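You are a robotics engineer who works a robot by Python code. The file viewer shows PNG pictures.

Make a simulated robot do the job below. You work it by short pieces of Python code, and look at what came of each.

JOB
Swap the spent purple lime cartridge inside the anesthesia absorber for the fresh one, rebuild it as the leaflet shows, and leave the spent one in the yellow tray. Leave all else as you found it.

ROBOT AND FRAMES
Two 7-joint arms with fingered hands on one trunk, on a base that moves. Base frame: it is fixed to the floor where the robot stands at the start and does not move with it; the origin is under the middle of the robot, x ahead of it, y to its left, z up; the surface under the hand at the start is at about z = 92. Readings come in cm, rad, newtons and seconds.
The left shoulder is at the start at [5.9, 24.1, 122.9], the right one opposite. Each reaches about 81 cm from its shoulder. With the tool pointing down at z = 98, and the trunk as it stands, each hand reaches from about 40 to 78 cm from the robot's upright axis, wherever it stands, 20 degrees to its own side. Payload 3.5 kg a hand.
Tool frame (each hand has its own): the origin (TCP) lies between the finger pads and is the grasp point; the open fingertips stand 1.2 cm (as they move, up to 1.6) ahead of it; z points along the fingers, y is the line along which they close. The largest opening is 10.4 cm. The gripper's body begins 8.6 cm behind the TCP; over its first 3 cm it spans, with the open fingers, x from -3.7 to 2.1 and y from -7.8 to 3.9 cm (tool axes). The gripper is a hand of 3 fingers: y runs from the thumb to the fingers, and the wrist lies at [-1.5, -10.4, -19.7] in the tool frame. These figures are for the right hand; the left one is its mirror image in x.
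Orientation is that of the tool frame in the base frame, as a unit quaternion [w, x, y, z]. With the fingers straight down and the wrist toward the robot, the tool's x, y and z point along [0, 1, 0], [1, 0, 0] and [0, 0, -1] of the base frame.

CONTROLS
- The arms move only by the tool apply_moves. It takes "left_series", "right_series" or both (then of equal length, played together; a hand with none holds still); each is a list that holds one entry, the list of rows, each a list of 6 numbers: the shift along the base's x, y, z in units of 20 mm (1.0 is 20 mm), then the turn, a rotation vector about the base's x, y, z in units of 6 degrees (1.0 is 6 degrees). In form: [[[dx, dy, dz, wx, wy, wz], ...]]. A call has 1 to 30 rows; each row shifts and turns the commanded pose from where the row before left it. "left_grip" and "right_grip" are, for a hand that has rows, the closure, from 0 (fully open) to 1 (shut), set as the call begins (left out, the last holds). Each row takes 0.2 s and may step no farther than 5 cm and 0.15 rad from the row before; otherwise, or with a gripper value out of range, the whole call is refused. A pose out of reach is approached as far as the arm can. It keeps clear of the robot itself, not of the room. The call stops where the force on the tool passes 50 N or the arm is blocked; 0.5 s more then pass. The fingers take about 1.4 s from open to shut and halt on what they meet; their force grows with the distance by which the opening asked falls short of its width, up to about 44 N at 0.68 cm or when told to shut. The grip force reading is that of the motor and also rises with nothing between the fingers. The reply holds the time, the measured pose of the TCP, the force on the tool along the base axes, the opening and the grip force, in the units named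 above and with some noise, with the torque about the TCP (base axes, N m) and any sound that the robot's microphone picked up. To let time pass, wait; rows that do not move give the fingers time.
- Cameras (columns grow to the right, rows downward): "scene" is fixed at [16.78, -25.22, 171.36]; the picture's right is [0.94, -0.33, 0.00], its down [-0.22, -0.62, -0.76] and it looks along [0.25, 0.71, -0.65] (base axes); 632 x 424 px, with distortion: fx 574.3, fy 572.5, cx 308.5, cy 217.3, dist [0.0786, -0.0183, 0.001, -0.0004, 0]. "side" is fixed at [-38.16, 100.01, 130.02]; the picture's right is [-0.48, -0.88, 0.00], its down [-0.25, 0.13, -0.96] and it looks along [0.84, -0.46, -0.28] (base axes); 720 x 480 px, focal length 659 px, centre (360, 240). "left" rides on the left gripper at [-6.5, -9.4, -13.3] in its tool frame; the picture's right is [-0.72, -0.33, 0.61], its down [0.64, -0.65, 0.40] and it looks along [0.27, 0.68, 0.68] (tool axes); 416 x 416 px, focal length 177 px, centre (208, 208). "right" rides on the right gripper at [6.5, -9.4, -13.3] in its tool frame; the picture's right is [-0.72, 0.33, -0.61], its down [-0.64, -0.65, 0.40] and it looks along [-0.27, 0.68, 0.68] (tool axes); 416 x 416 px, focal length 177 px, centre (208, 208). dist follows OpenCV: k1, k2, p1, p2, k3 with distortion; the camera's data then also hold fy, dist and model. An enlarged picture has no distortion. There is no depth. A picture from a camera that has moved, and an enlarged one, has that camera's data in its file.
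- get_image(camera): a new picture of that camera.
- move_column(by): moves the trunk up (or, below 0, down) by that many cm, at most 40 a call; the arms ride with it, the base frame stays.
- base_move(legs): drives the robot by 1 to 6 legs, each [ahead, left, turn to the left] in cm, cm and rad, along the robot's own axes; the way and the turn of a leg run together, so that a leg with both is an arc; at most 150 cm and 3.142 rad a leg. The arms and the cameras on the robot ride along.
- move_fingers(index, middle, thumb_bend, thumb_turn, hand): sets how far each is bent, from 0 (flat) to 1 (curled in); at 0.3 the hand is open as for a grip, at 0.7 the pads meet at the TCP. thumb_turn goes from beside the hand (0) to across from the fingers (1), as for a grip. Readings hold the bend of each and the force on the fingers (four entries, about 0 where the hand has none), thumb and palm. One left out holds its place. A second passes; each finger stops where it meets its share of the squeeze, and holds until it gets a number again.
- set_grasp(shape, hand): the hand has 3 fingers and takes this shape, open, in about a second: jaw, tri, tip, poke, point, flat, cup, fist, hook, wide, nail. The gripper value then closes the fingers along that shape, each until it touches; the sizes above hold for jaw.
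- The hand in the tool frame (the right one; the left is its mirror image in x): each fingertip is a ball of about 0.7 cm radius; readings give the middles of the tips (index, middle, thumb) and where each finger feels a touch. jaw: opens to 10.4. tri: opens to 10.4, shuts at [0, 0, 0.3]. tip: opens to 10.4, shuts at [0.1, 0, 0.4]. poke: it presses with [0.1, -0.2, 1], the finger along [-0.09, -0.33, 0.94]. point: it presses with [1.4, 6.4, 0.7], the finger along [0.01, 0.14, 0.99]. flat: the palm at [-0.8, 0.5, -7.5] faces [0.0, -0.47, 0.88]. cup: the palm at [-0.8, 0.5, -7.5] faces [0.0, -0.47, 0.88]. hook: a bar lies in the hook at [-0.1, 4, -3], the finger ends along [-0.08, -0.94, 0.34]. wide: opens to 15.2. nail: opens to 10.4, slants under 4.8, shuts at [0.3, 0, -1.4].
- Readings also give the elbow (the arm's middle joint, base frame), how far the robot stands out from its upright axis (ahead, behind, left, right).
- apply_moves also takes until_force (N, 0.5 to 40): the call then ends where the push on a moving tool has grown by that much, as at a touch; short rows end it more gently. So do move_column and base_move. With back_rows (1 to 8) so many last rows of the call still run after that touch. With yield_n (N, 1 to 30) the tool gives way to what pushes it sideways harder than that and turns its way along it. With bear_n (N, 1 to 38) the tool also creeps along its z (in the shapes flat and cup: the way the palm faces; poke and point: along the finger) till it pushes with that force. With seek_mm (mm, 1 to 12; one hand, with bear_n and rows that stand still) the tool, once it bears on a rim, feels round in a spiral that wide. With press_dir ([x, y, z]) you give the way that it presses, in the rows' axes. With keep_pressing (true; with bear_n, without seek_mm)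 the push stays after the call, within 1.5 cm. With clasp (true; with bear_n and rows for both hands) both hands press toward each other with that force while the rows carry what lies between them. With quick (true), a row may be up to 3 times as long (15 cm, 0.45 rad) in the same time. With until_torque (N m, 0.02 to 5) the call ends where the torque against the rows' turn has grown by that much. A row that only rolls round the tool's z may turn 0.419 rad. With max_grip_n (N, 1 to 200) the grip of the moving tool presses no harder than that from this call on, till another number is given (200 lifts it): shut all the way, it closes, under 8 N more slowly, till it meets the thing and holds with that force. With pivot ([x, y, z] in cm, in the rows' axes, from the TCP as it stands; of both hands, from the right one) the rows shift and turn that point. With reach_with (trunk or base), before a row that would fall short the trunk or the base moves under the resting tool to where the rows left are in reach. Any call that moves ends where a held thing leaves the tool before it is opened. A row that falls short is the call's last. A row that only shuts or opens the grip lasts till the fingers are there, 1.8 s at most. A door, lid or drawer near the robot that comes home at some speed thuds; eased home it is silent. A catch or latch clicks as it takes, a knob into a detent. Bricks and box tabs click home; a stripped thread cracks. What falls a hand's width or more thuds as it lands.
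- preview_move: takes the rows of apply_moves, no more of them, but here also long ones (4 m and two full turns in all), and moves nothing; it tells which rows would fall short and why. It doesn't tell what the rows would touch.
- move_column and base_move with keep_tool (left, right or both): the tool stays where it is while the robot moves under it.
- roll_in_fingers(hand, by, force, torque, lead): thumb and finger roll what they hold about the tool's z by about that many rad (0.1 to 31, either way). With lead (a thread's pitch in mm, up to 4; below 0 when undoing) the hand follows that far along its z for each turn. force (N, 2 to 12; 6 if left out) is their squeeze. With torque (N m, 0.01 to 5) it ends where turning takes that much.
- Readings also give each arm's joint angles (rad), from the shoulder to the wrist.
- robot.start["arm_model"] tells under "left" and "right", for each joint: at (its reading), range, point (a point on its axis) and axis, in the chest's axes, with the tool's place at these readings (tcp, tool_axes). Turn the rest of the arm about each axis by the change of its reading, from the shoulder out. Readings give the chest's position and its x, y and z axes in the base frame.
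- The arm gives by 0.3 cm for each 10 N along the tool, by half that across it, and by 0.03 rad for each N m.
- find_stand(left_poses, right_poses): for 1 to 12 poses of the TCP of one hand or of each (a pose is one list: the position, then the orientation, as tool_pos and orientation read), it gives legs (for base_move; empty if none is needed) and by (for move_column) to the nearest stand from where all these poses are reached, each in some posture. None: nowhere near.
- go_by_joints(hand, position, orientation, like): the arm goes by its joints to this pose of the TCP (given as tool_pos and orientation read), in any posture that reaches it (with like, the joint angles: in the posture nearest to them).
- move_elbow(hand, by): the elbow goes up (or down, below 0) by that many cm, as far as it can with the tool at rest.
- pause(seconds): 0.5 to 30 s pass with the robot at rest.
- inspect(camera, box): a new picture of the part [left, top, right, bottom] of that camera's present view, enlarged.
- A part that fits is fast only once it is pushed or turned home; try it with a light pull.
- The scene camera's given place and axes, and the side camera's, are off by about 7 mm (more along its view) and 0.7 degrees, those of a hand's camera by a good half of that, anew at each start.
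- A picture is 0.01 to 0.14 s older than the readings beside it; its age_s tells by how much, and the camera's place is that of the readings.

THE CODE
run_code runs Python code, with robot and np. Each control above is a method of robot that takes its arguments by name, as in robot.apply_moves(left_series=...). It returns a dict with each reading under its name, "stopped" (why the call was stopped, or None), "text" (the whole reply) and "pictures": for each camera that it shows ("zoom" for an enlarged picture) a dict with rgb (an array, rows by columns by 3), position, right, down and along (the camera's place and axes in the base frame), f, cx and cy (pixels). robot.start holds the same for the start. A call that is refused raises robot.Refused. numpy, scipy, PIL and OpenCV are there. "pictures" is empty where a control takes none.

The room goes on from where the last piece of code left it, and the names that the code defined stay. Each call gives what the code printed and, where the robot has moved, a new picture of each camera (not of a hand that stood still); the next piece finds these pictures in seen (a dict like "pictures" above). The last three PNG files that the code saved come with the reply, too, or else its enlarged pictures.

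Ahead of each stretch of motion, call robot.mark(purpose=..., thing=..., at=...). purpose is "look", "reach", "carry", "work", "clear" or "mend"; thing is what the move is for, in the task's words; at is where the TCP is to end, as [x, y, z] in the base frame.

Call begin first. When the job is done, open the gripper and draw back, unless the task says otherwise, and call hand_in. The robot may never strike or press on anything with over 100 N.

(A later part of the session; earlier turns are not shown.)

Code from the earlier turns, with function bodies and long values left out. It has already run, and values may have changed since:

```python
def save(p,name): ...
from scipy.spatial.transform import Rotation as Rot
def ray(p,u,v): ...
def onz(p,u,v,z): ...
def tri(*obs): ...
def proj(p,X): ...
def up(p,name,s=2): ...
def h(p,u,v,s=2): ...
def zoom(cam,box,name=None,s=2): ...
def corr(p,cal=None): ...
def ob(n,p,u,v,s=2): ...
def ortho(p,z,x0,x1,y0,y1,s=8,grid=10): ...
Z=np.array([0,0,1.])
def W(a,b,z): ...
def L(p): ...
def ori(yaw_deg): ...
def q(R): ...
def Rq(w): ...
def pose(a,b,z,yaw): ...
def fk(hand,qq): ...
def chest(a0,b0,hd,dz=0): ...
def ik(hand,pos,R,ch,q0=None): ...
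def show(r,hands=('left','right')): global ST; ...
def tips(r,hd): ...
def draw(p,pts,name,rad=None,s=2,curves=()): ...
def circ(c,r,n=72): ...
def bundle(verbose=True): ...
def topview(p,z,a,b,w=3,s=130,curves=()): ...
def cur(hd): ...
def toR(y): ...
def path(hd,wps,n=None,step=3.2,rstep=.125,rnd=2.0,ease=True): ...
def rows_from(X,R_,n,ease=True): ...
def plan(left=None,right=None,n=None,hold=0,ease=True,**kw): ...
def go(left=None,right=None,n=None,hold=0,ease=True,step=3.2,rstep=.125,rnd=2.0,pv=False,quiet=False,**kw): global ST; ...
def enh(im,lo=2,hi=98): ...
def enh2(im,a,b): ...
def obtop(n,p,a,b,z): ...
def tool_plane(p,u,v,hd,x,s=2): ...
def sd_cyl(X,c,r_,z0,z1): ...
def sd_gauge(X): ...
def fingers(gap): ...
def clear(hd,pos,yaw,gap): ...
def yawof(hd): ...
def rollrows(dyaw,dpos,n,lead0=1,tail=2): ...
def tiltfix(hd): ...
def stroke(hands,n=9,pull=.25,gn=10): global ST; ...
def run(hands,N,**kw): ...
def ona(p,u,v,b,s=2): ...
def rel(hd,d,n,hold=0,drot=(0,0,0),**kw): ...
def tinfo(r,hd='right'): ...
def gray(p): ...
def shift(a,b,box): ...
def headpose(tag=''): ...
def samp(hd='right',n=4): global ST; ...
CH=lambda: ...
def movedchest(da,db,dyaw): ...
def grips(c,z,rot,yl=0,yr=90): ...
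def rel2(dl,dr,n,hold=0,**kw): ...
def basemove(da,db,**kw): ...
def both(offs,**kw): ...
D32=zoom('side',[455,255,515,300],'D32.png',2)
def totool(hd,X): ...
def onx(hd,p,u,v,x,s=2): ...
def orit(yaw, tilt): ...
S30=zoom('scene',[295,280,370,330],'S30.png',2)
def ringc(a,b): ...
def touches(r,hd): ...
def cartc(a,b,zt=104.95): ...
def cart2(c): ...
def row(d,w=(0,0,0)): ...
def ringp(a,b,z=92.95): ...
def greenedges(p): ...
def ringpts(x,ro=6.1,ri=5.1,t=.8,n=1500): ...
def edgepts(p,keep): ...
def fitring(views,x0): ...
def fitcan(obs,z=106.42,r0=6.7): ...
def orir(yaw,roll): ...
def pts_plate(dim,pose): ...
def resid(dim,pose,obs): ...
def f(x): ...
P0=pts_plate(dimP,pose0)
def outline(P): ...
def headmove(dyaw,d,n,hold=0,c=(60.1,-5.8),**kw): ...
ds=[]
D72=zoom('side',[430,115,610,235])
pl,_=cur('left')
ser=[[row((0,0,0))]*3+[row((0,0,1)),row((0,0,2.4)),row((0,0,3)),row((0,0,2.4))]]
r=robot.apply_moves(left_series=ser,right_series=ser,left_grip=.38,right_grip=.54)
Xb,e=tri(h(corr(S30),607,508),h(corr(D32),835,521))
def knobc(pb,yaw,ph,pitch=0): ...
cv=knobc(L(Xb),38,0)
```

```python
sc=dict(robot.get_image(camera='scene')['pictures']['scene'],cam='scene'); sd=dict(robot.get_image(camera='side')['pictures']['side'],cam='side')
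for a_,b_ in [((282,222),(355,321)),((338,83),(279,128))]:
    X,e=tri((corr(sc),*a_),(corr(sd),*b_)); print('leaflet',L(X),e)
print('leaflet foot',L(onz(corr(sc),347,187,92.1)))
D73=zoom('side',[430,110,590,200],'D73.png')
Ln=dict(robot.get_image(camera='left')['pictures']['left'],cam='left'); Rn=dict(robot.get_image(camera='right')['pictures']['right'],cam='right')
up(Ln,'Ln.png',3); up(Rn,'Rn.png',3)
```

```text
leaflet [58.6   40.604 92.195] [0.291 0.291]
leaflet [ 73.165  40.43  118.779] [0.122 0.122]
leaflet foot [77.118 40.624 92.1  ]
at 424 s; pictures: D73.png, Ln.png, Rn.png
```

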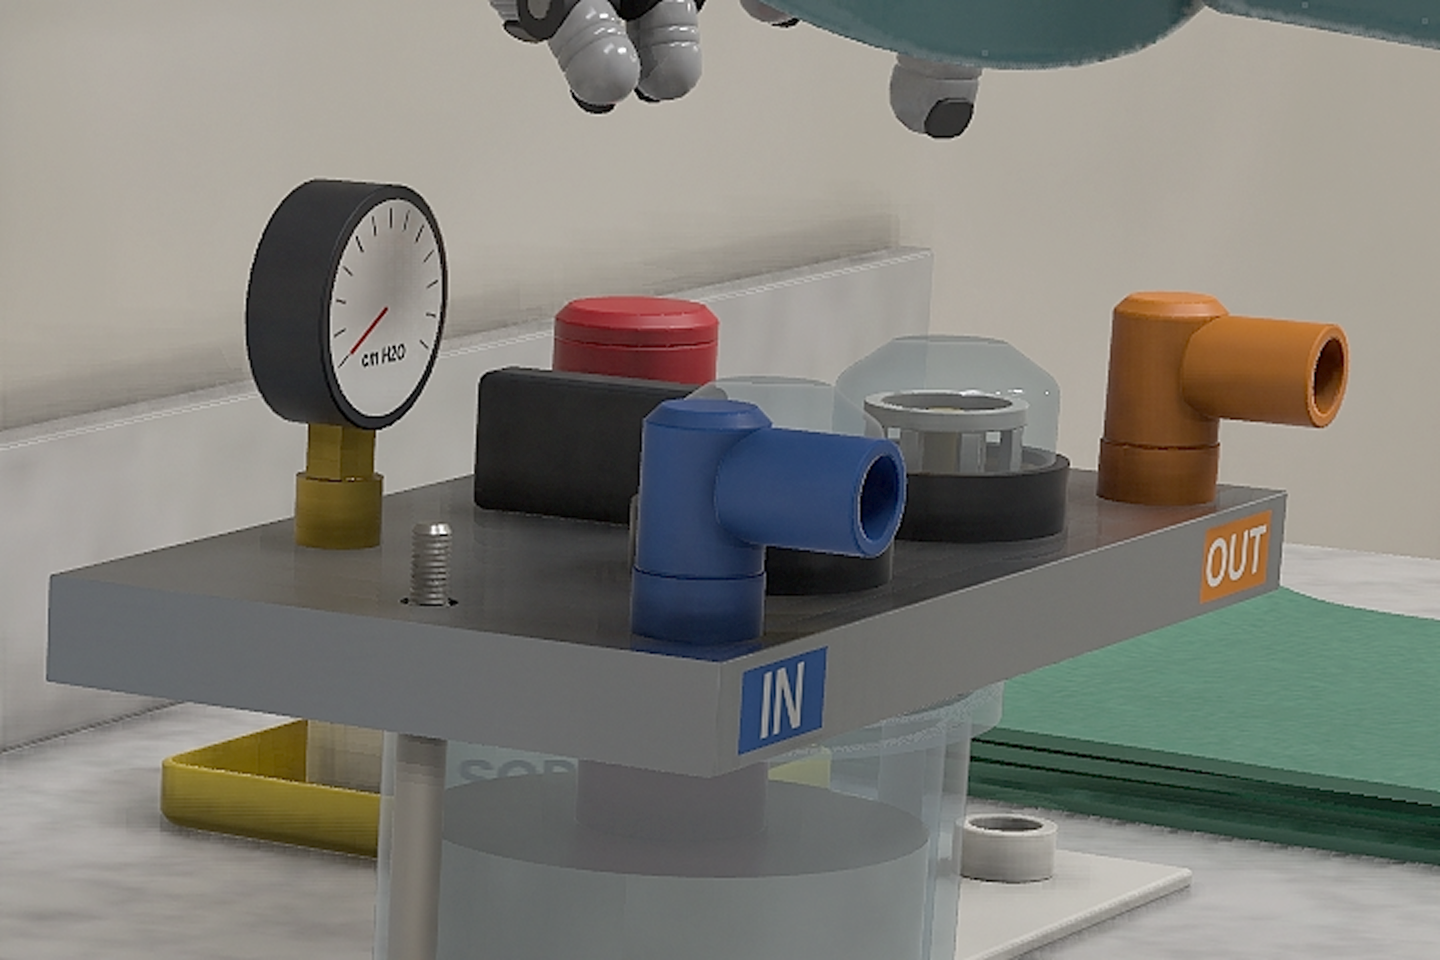

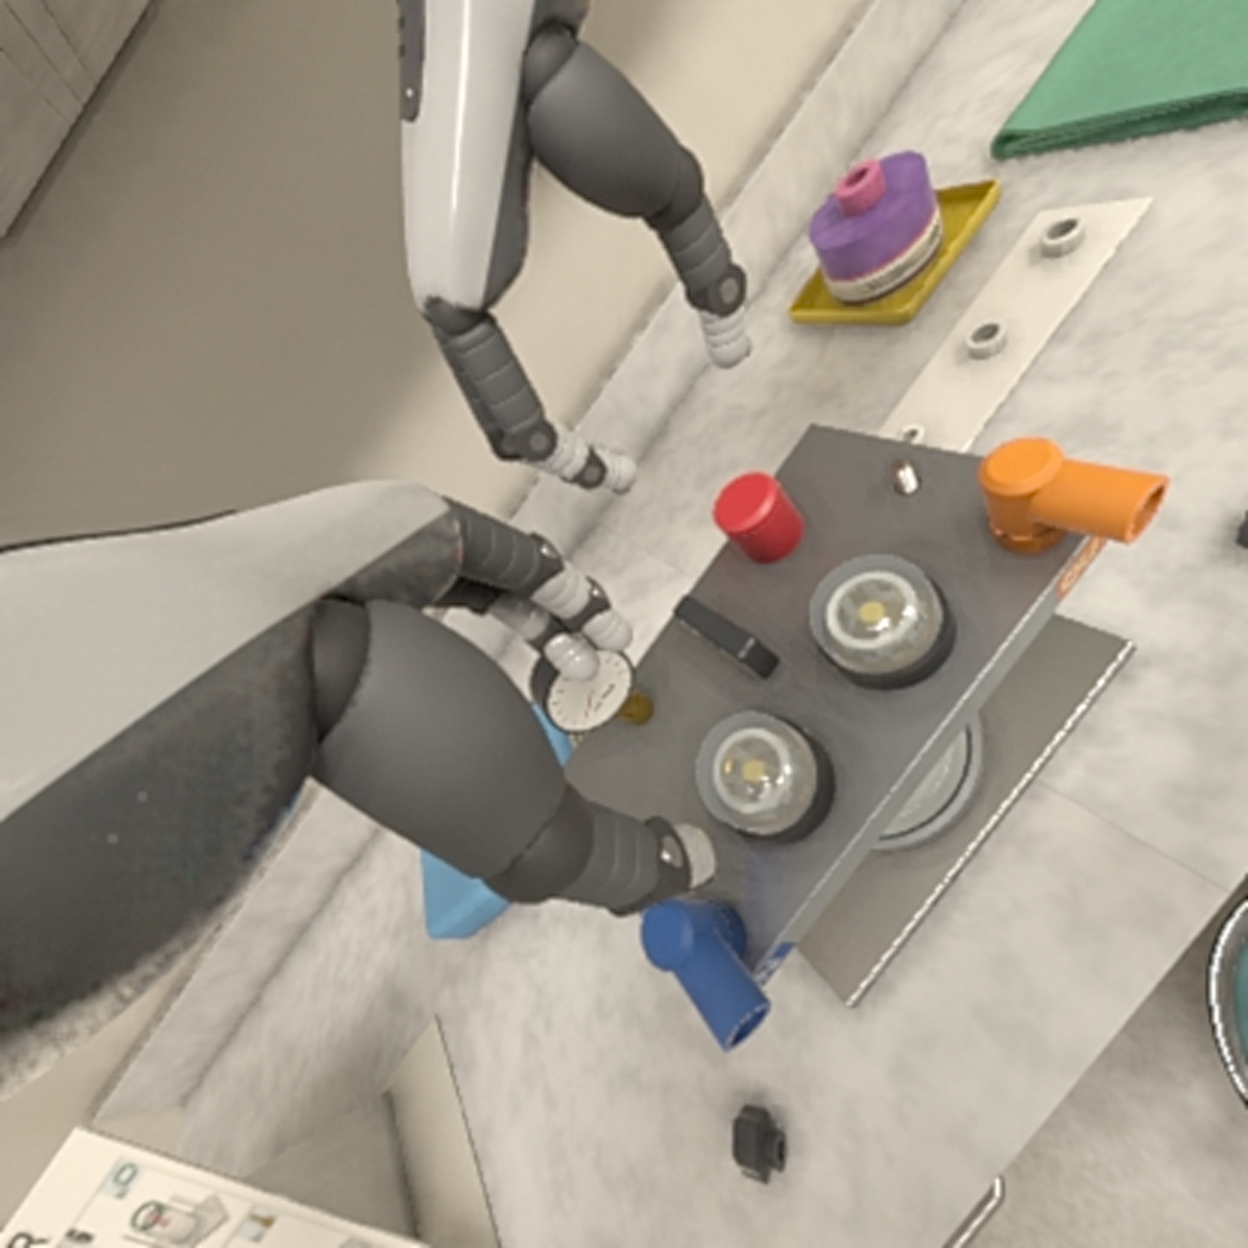

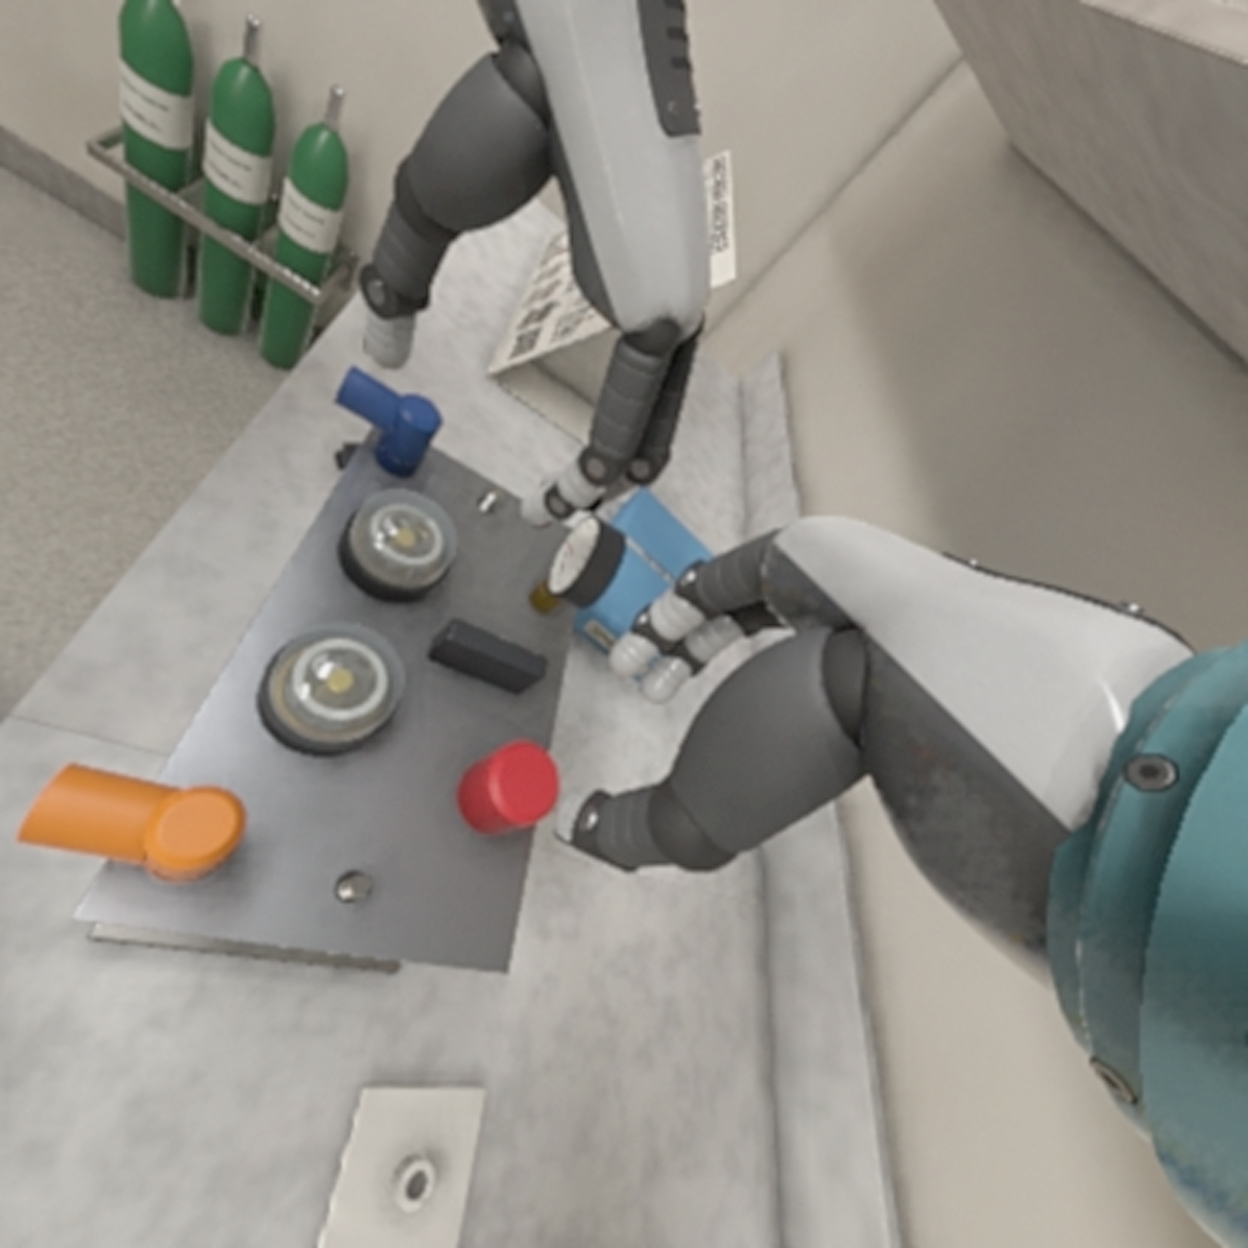

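```python
ky=43.5; ax=np.array([np.cos(np.radians(ky)),np.sin(np.radians(ky)),0])
kc=np.array([50.137,16.261,93.6])+1.65*ax
RP=orir(ky-90,-55)
tcpK=kc-L(RP.apply([-.05,0,.35])); print(kc,tcpK)
robot.mark(purpose='reach',thing='knobs',at=list(map(float,W(*tcpK))))
ST=robot.set_grasp(shape='tip',hand='left'); ST=robot.set_grasp(shape='tip',hand='right')
wl=[(54,12,118.5,orir(-30,-15)),(tcpK[0],tcpK[1],108,orir(-44,-48)),(tcpK[0],tcpK[1],tcpK[2]+3.2,RP)]
wr=[(56,-24,119,ori(66)),(49.97,-27.45,110,ori(60)),(49.97,-27.45,97.3)]
r=go(left=wl,right=wr,pv=True,rnd=3)
if 'every row is in reach' in r['text']:
    r=go(left=wl,right=wr,rnd=3,left_grip=.56,right_grip=.58,hold=1)
    D74=zoom('side',[440,240,530,300]); draw(D74,list(tips(ST,'left')),'D74o.png',rad=.66,curves=knobc((50.137,16.261,93.56),ky,0))
    L58=zoom('left',[150,160,310,320]); draw(L58,list(tips(ST,'left')),'L58o.png',rad=.66,curves=knobc((50.137,16.261,93.56),ky,0))
    R50=zoom('right',[120,180,260,320]); draw(R50,list(tips(ST,'right')),'R50o.png',rad=.66,curves=knobc((49.97,-27.45,92.05),60,0,90))
```

```text
[51.334 17.397 93.6  ] [51.563 17.614 93.76 ]
14 rows; every row is in reach
left fingertips at the last pose, as now bent (base frame): [[46.8, 32.5, 96.9], [43.1, 39.3, 98.9], [36.2, 37.6, 96.8]]
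right fingertips at the last pose, as now bent (base frame): [[57.4, -1.4, 97.2], [57.3, -7.8, 102.1], [55.6, -13.2, 97.2]]
t 429.9 stopped: None
left L [51.576 17.512 96.75 ] yaw -46.8 z [-0.597, -0.561, -0.573] F [ 0.126  0.595 -0.2  ] M [-0.011  0.026  0.   ] gap 4.44 gf 0.2 ff [0.0, 0.0, 0.0, 0.0, 0.0, 0.0]
   tips [[-0.04, 2.91, 0.45], [0.85, -0.44, -4.61], [-0.04, -3.05, 0.27]] q [1.02, 1.0, -1.06, 1.12, 2.37, -1.59, -0.63]
right L [ 49.819 -27.46   97.37 ] yaw 59.8 z [0.001, 0.002, -1.0] F [-0.302  0.871 -0.3  ] M [-0.017 -0.015  0.01 ] gap 4.22 gf 0.0 ff [0.0, 0.0, 0.0, 0.1, 0.0, 0.1]
   tips [[0.0, 2.94, 0.36], [-0.91, -0.36, -4.71], [0.02, -3.05, 0.23]] q [1.31, 1.12, -1.45, 2.49, 1.0, -0.99, 0.53]
  | left joints allow a turn about the tool's z of: [0.524, -2.967] / right joints allow a turn about the tool's z of: [0.0, -3.84] / stops so far: 1, the hardest at 89 N
at 430 s; pictures: scene, right, left, side, D74o.png, L58o.png, R50o.png
```

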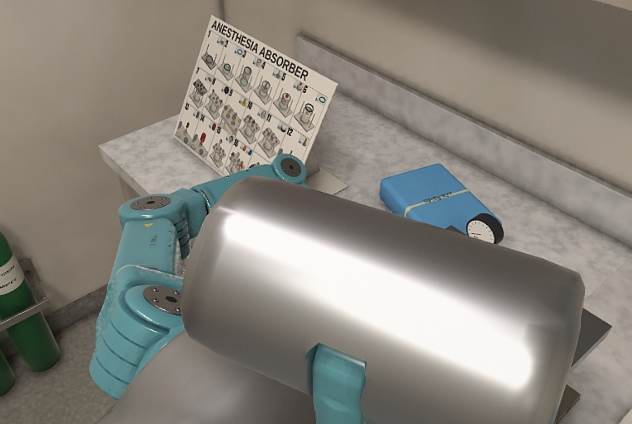

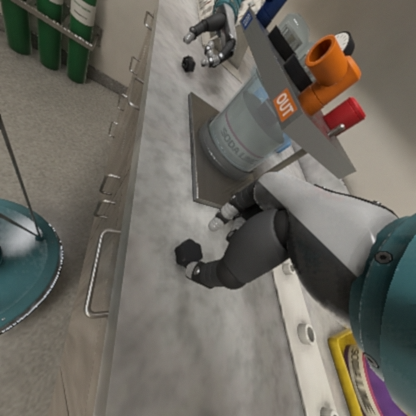

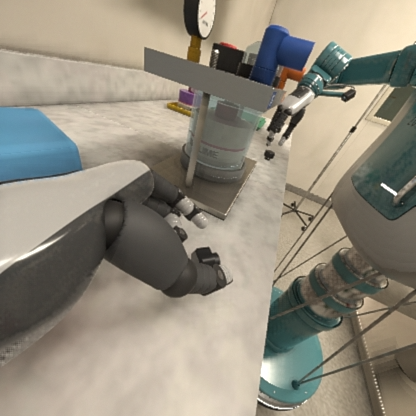

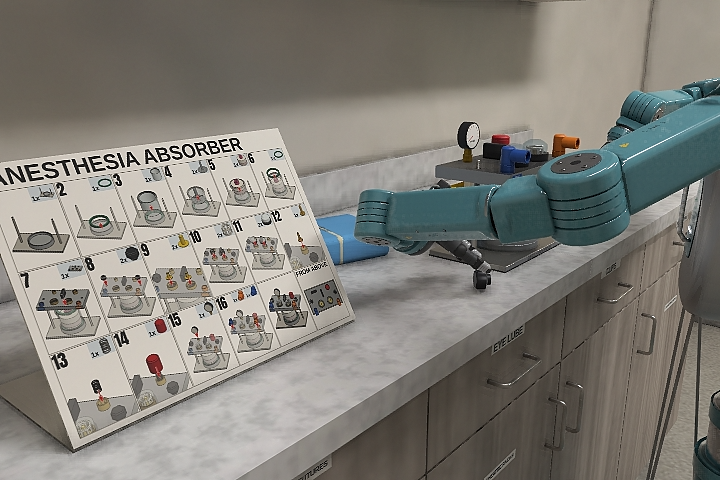

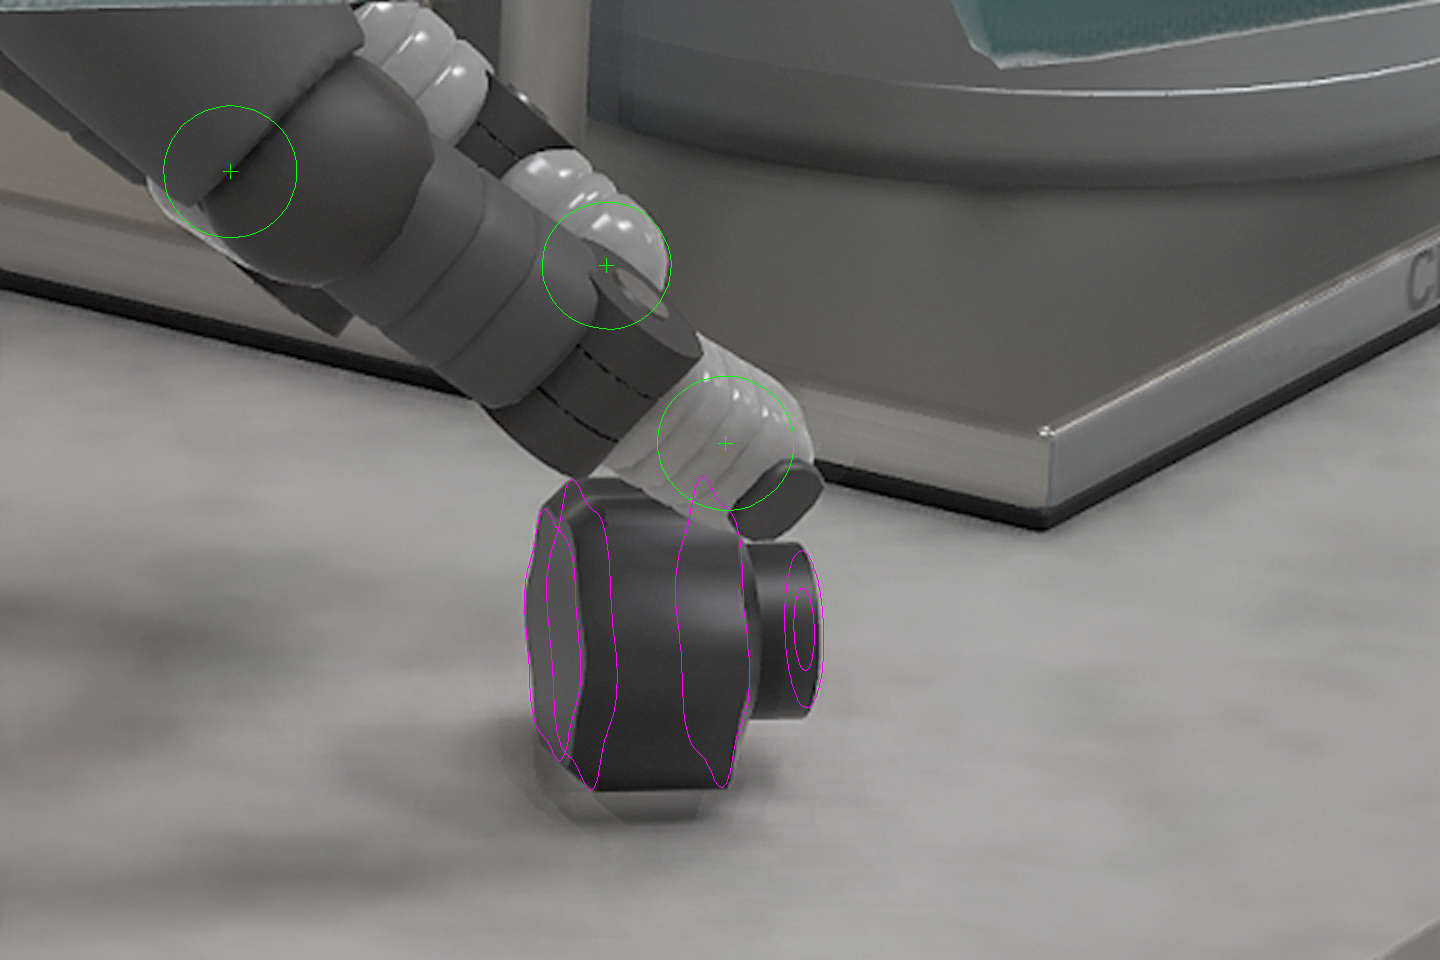

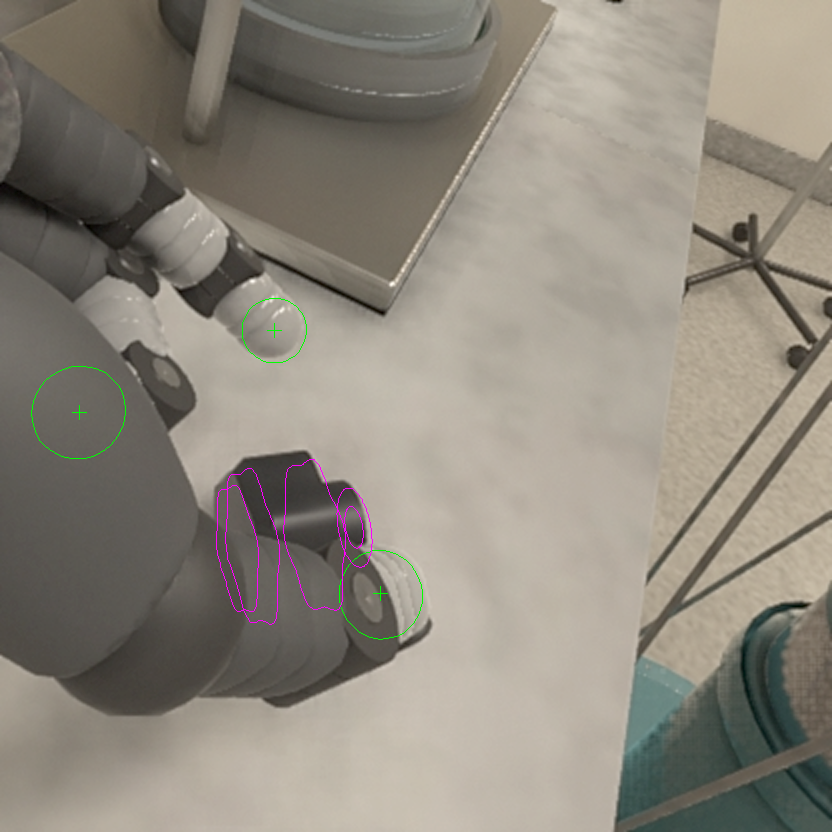

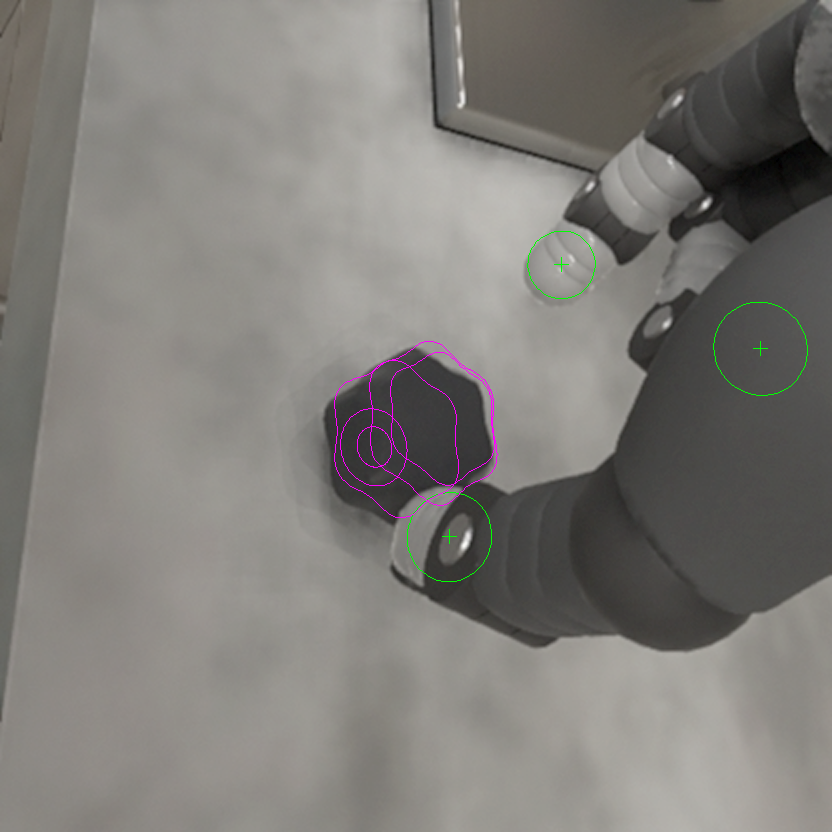

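```python
show(ST)
pl=robot.get_image(camera='left')['pictures']['left']; pl['cam']='left'
pr=robot.get_image(camera='right')['pictures']['right']; pr['cam']='right'
ps=robot.get_image(camera='side')['pictures']['side']; ps['cam']='side'
draw(pl,list(tips(ST,'left')),'l.png',s=2,curves=knobc((50.137,16.261,93.56),43.5,0))
draw(pr,list(tips(ST,'right')),'r.png',s=2,curves=knobc((49.9,-27.5,92.1),0,0,90))
up(ps,'s.png',2)
```

```text
t 429.9 stopped: None
left L [51.576 17.512 96.75 ] yaw -46.8 z [-0.597, -0.561, -0.573] F [ 0.126  0.595 -0.2  ] M [-0.011  0.026  0.   ] gap 4.44 gf 0.2 ff [0.0, 0.0, 0.0, 0.0, 0.0, 0.0]
   tips [[-0.04, 2.91, 0.45], [0.85, -0.44, -4.61], [-0.04, -3.05, 0.27]] q [1.02, 1.0, -1.06, 1.12, 2.37, -1.59, -0.63]
right L [ 49.819 -27.46   97.37 ] yaw 59.8 z [0.001, 0.002, -1.0] F [-0.302  0.871 -0.3  ] M [-0.017 -0.015  0.01 ] gap 4.22 gf 0.0 ff [0.0, 0.0, 0.0, 0.1, 0.0, 0.1]
   tips [[0.0, 2.94, 0.36], [-0.91, -0.36, -4.71], [0.02, -3.05, 0.23]] q [1.31, 1.12, -1.45, 2.49, 1.0, -0.99, 0.53]
  | left joints allow a turn about the tool's z of: [0.524, -2.967] / right joints allow a turn about the tool's z of: [0.0, -3.84] / stops so far: 1, the hardest at 89 N
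at 430 s; pictures: l.png, r.png, s.png
```

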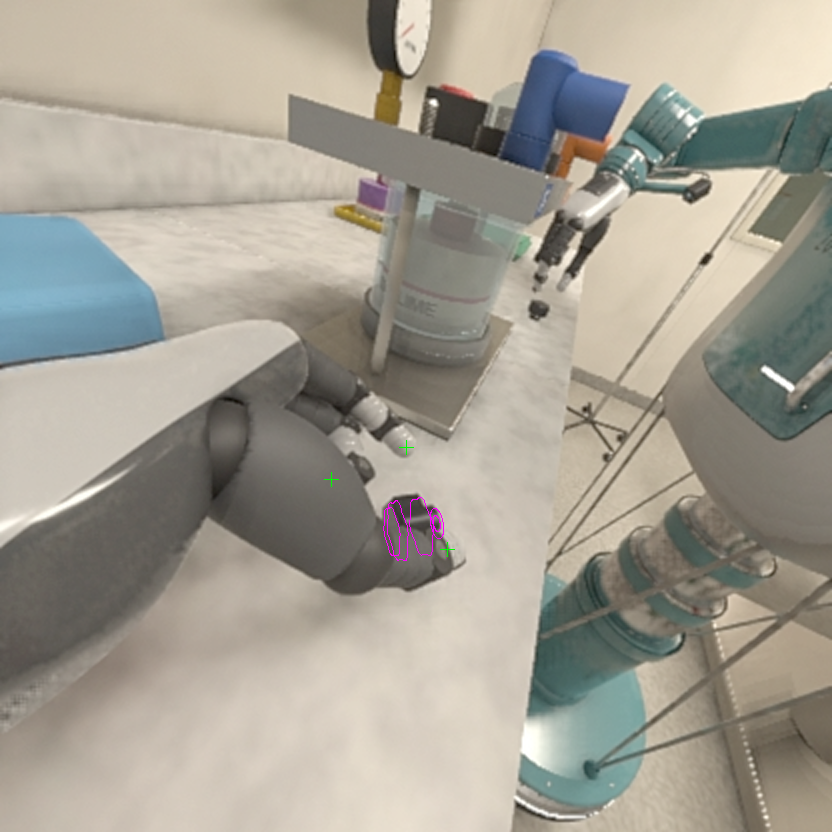

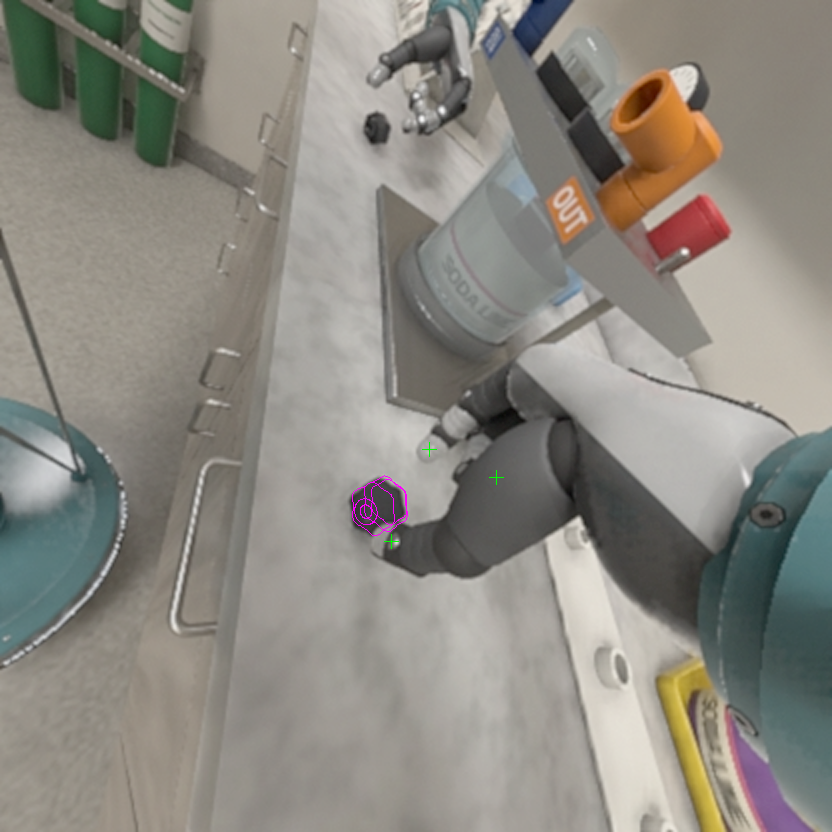

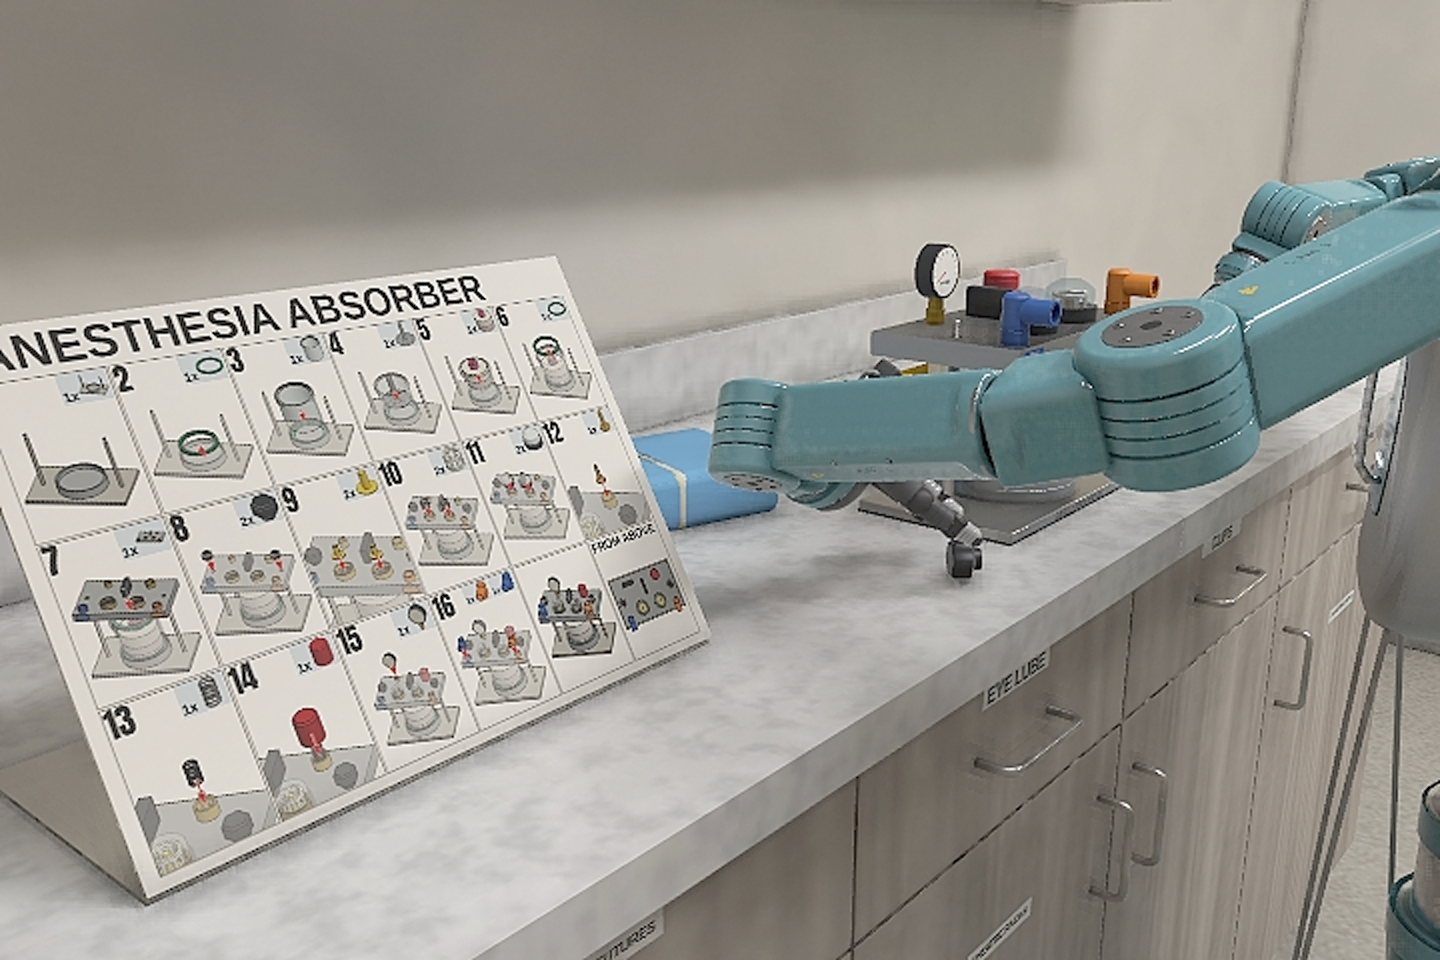

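```python
cv=knobc((50.137,16.261,93.56),43.5,0)
p=zoom('left',[170,205,250,285]); draw(p,[tips(ST,'left')[0],tips(ST,'left')[2]],'l.png',s=2,curves=cv)
p=zoom('side',[450,245,520,300]); draw(p,[tips(ST,'left')[0],tips(ST,'left')[2]],'s.png',s=1,curves=cv)
p=zoom('right',[160,25,230,95]); draw(p,[tips(ST,'left')[0],tips(ST,'left')[2]],'r.png',s=2,curves=cv)
```

```text
at 430 s; pictures: l.png, s.png, r.png
```

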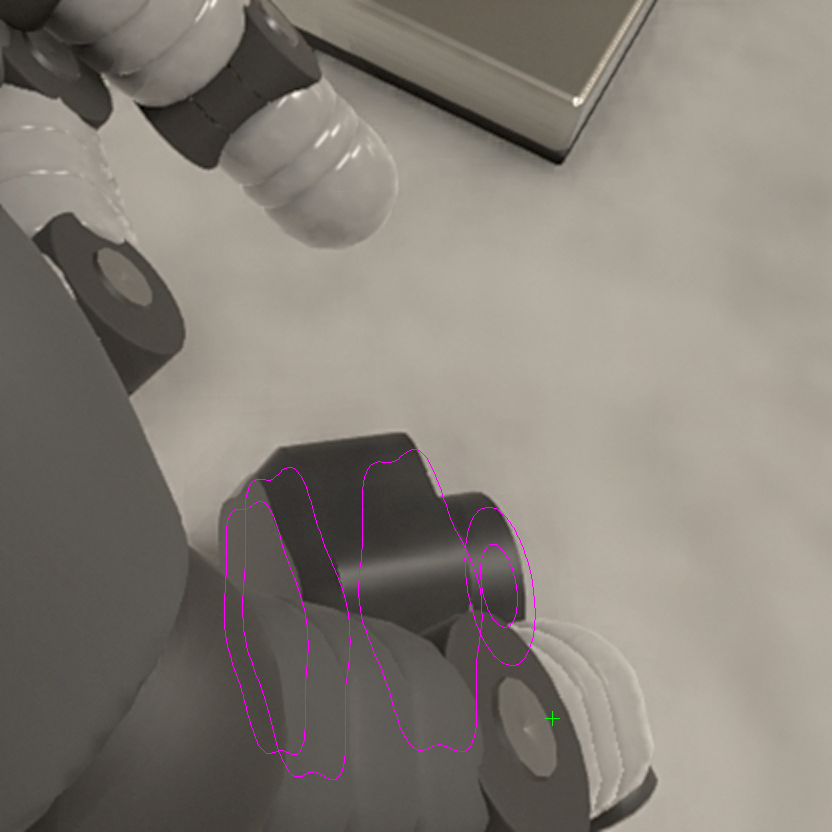

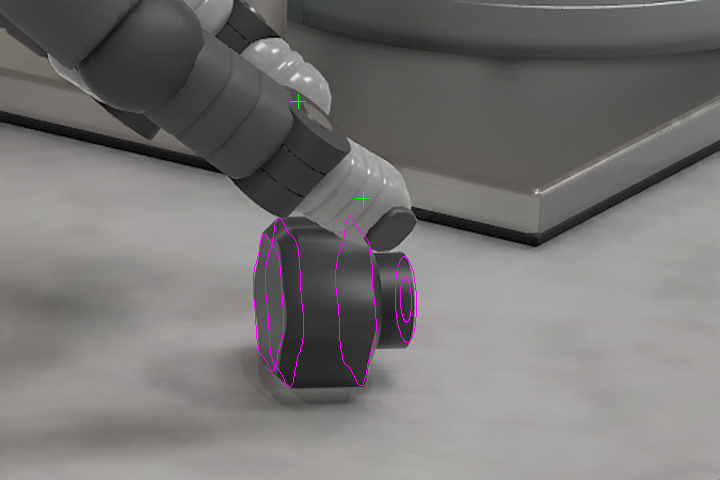

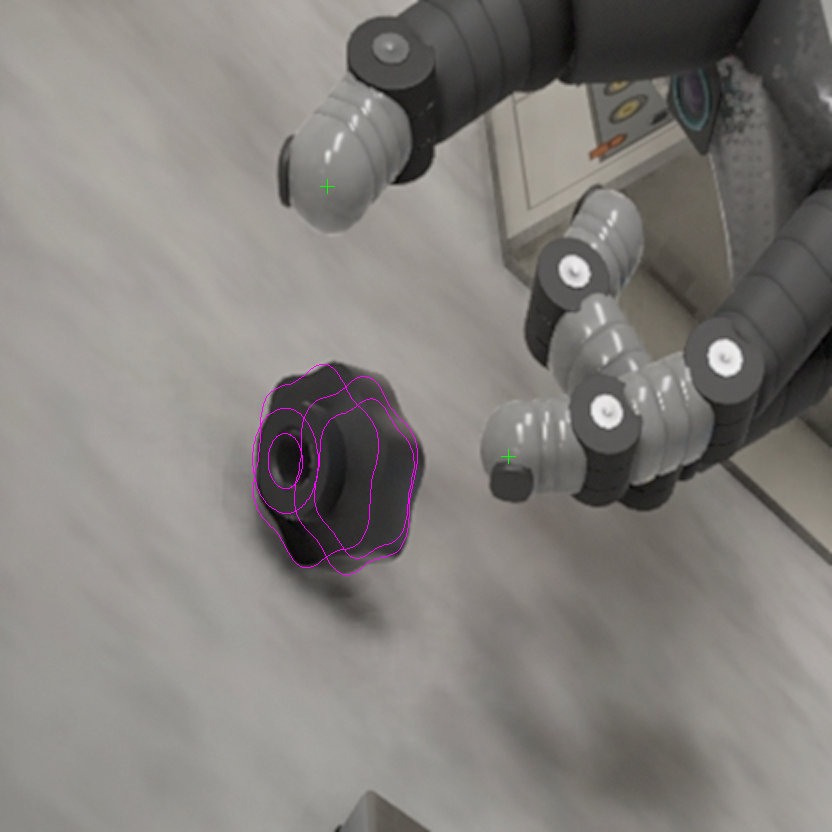

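```python
robot.mark(purpose='reach',thing='the two clamp knobs',at=[float(x) for x in W(*tcpK)])
r=rel2((0.03,0.03,-3.0),(0.04,0.0,-3.06),4,hold=1,until_force=6)
p=zoom('left',[170,205,250,285]); draw(p,[tips(ST,'left')[0],tips(ST,'left')[2]],'l.png',s=2,curves=cv)
p=zoom('side',[450,245,520,300]); draw(p,[tips(ST,'left')[0],tips(ST,'left')[2]],'s.png',s=1,curves=cv)
p=zoom('right',[160,205,250,295]); draw(p,[tips(ST,'right')[0],tips(ST,'right')[2]],'r.png',s=2,curves=knobc((49.9,-27.5,92.1),0,0,90))
```

```text
t 431.6 stopped: None
left L [51.581 17.414 93.9  ] yaw -46.7 z [-0.596, -0.562, -0.574] F [-0.316  0.017  0.7  ] M [ 0.013  0.006 -0.01 ] gap 4.44 gf 0.1 ff [0.0, 0.0, 0.0, 0.1, 0.0, 0.1]
   tips [[-0.04, 2.91, 0.45], [0.85, -0.44, -4.61], [-0.04, -3.05, 0.27]] q [1.03, 0.97, -1.13, 1.06, 2.39, -1.57, -0.7]
right L [ 49.852 -27.484  94.23 ] yaw 59.9 z [-0.003, 0.004, -1.0] F [-0.199 -0.781  0.7  ] M [0.007 0.019 0.01 ] gap 4.22 gf 0.0 ff [0.0, 0.1, 0.0, 0.1, 0.0, 0.1]
   tips [[0.0, 2.94, 0.36], [-0.91, -0.36, -4.71], [0.02, -3.05, 0.23]] q [1.26, 1.11, -1.52, 2.46, 0.89, -0.94, 0.55]
  | left joints allow a turn about the tool's z of: [0.524, -2.967] / right joints allow a turn about the tool's z of: [0.175, -3.84] / stops so far: 1, the hardest at 89 N
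at 432 s; pictures: scene, right, left, side, l.png, s.png, r.png
```

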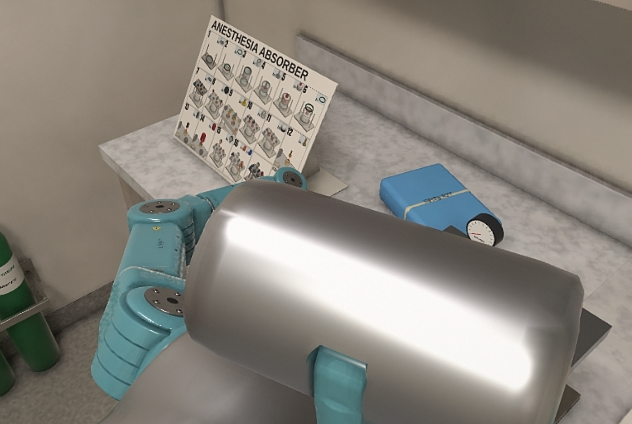

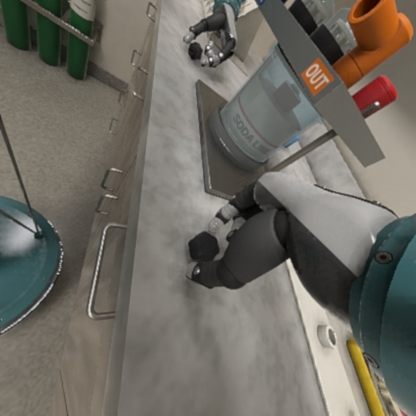

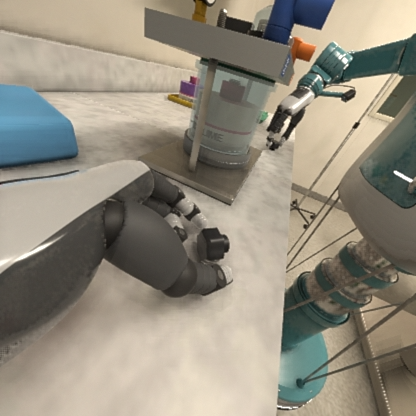

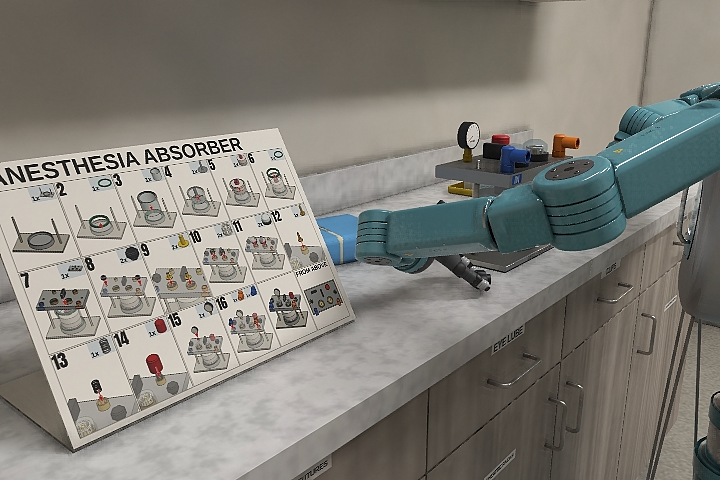

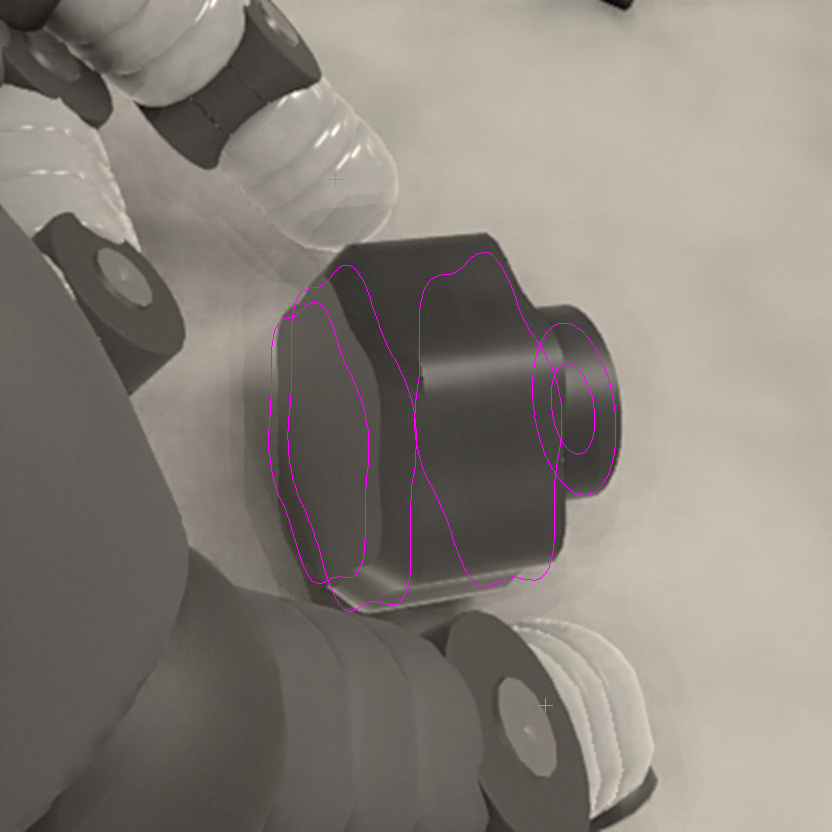

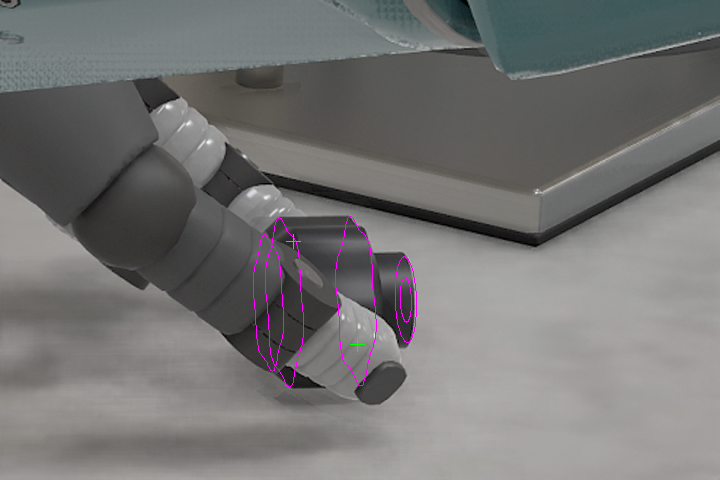

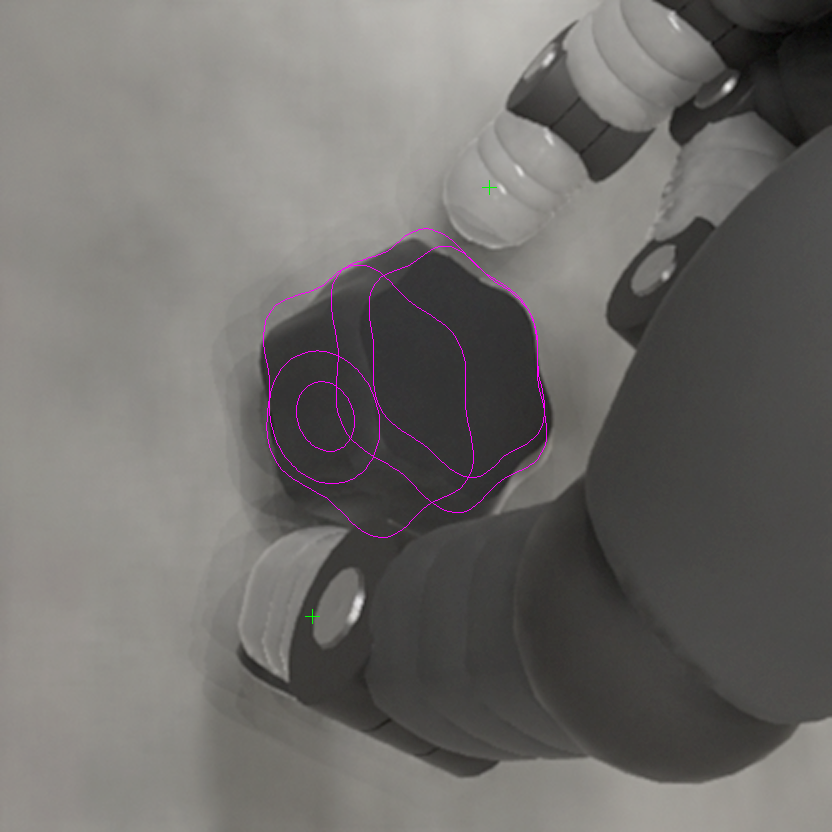

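```python
rowsL=[row((0.03,0.03,-0.15))]+[[0.]*6]*6
rowsR=[row((0.0,0.0,0.0))]+[[0.]*6]*6
r=robot.apply_moves(left_series=[rowsL],right_series=[rowsR],left_grip=0.9,right_grip=0.9,max_grip_n=10); show(r)
for hd in ('left','right'):
    print(hd,touches(r,hd)); tinfo(r,hd)
p=zoom('left',[170,205,250,285]); draw(p,[tips(ST,'left')[0],tips(ST,'left')[2]],'l.png',s=2,curves=cv)
p=zoom('side',[450,245,520,300]); draw(p,[tips(ST,'left')[0],tips(ST,'left')[2]],'s.png',s=1,curves=cv)
p=zoom('right',[160,205,250,295]); draw(p,[tips(ST,'right')[0],tips(ST,'right')[2]],'r.png',s=2,curves=knobc((49.9,-27.5,92.1),0,0,90))
```

```text
t 433.3 stopped: None
left L [51.595 17.559 93.84 ] yaw -46.5 z [-0.595, -0.564, -0.573] F [0.519 0.226 0.7  ] M [ 0.011 -0.026  0.02 ] gap 2.76 gf 10.2 ff [8.3, 0.0, 0.0, 0.1, 8.4, 0.1]
   tips [[-0.02, 1.94, 0.38], [0.93, -0.37, -5.61], [-0.03, -2.07, 0.29]] q [1.03, 0.96, -1.13, 1.05, 2.39, -1.57, -0.71]
right L [ 49.843 -27.48   94.21 ] yaw 59.9 z [-0.002, 0.005, -1.0] F [ 0.951 -0.588  0.   ] M [-0.009  0.004  0.   ] gap 2.85 gf 10.0 ff [8.7, 0.0, 0.0, 0.0, 8.7, 0.0]
   tips [[-0.04, 1.93, 0.34], [-0.86, -0.35, -5.77], [0.07, -1.97, 0.22]] q [1.26, 1.11, -1.51, 2.46, 0.89, -0.94, 0.54]
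  | left joints allow a turn about the tool's z of: [0.524, -2.967] / right joints allow a turn about the tool's z of: [0.175, -3.84] / stops so far: 1, the hardest at 89 N
left [array([52.357, 16.269, 93.655]), None, array([50.366, 18.626, 93.768])]
   touch-centre [[-0.02, -0.48, 0.0], None, [0.0, 0.45, -0.12]]
right [array([ 50.619, -26.056,  93.876]), None, array([ 49.105, -28.774,  93.914])]
   touch-centre [[0.08, -0.31, 0.0], None, [-0.08, 0.48, 0.07]]
at 433 s; pictures: scene, right, left, side, l.png, s.png, r.png
```

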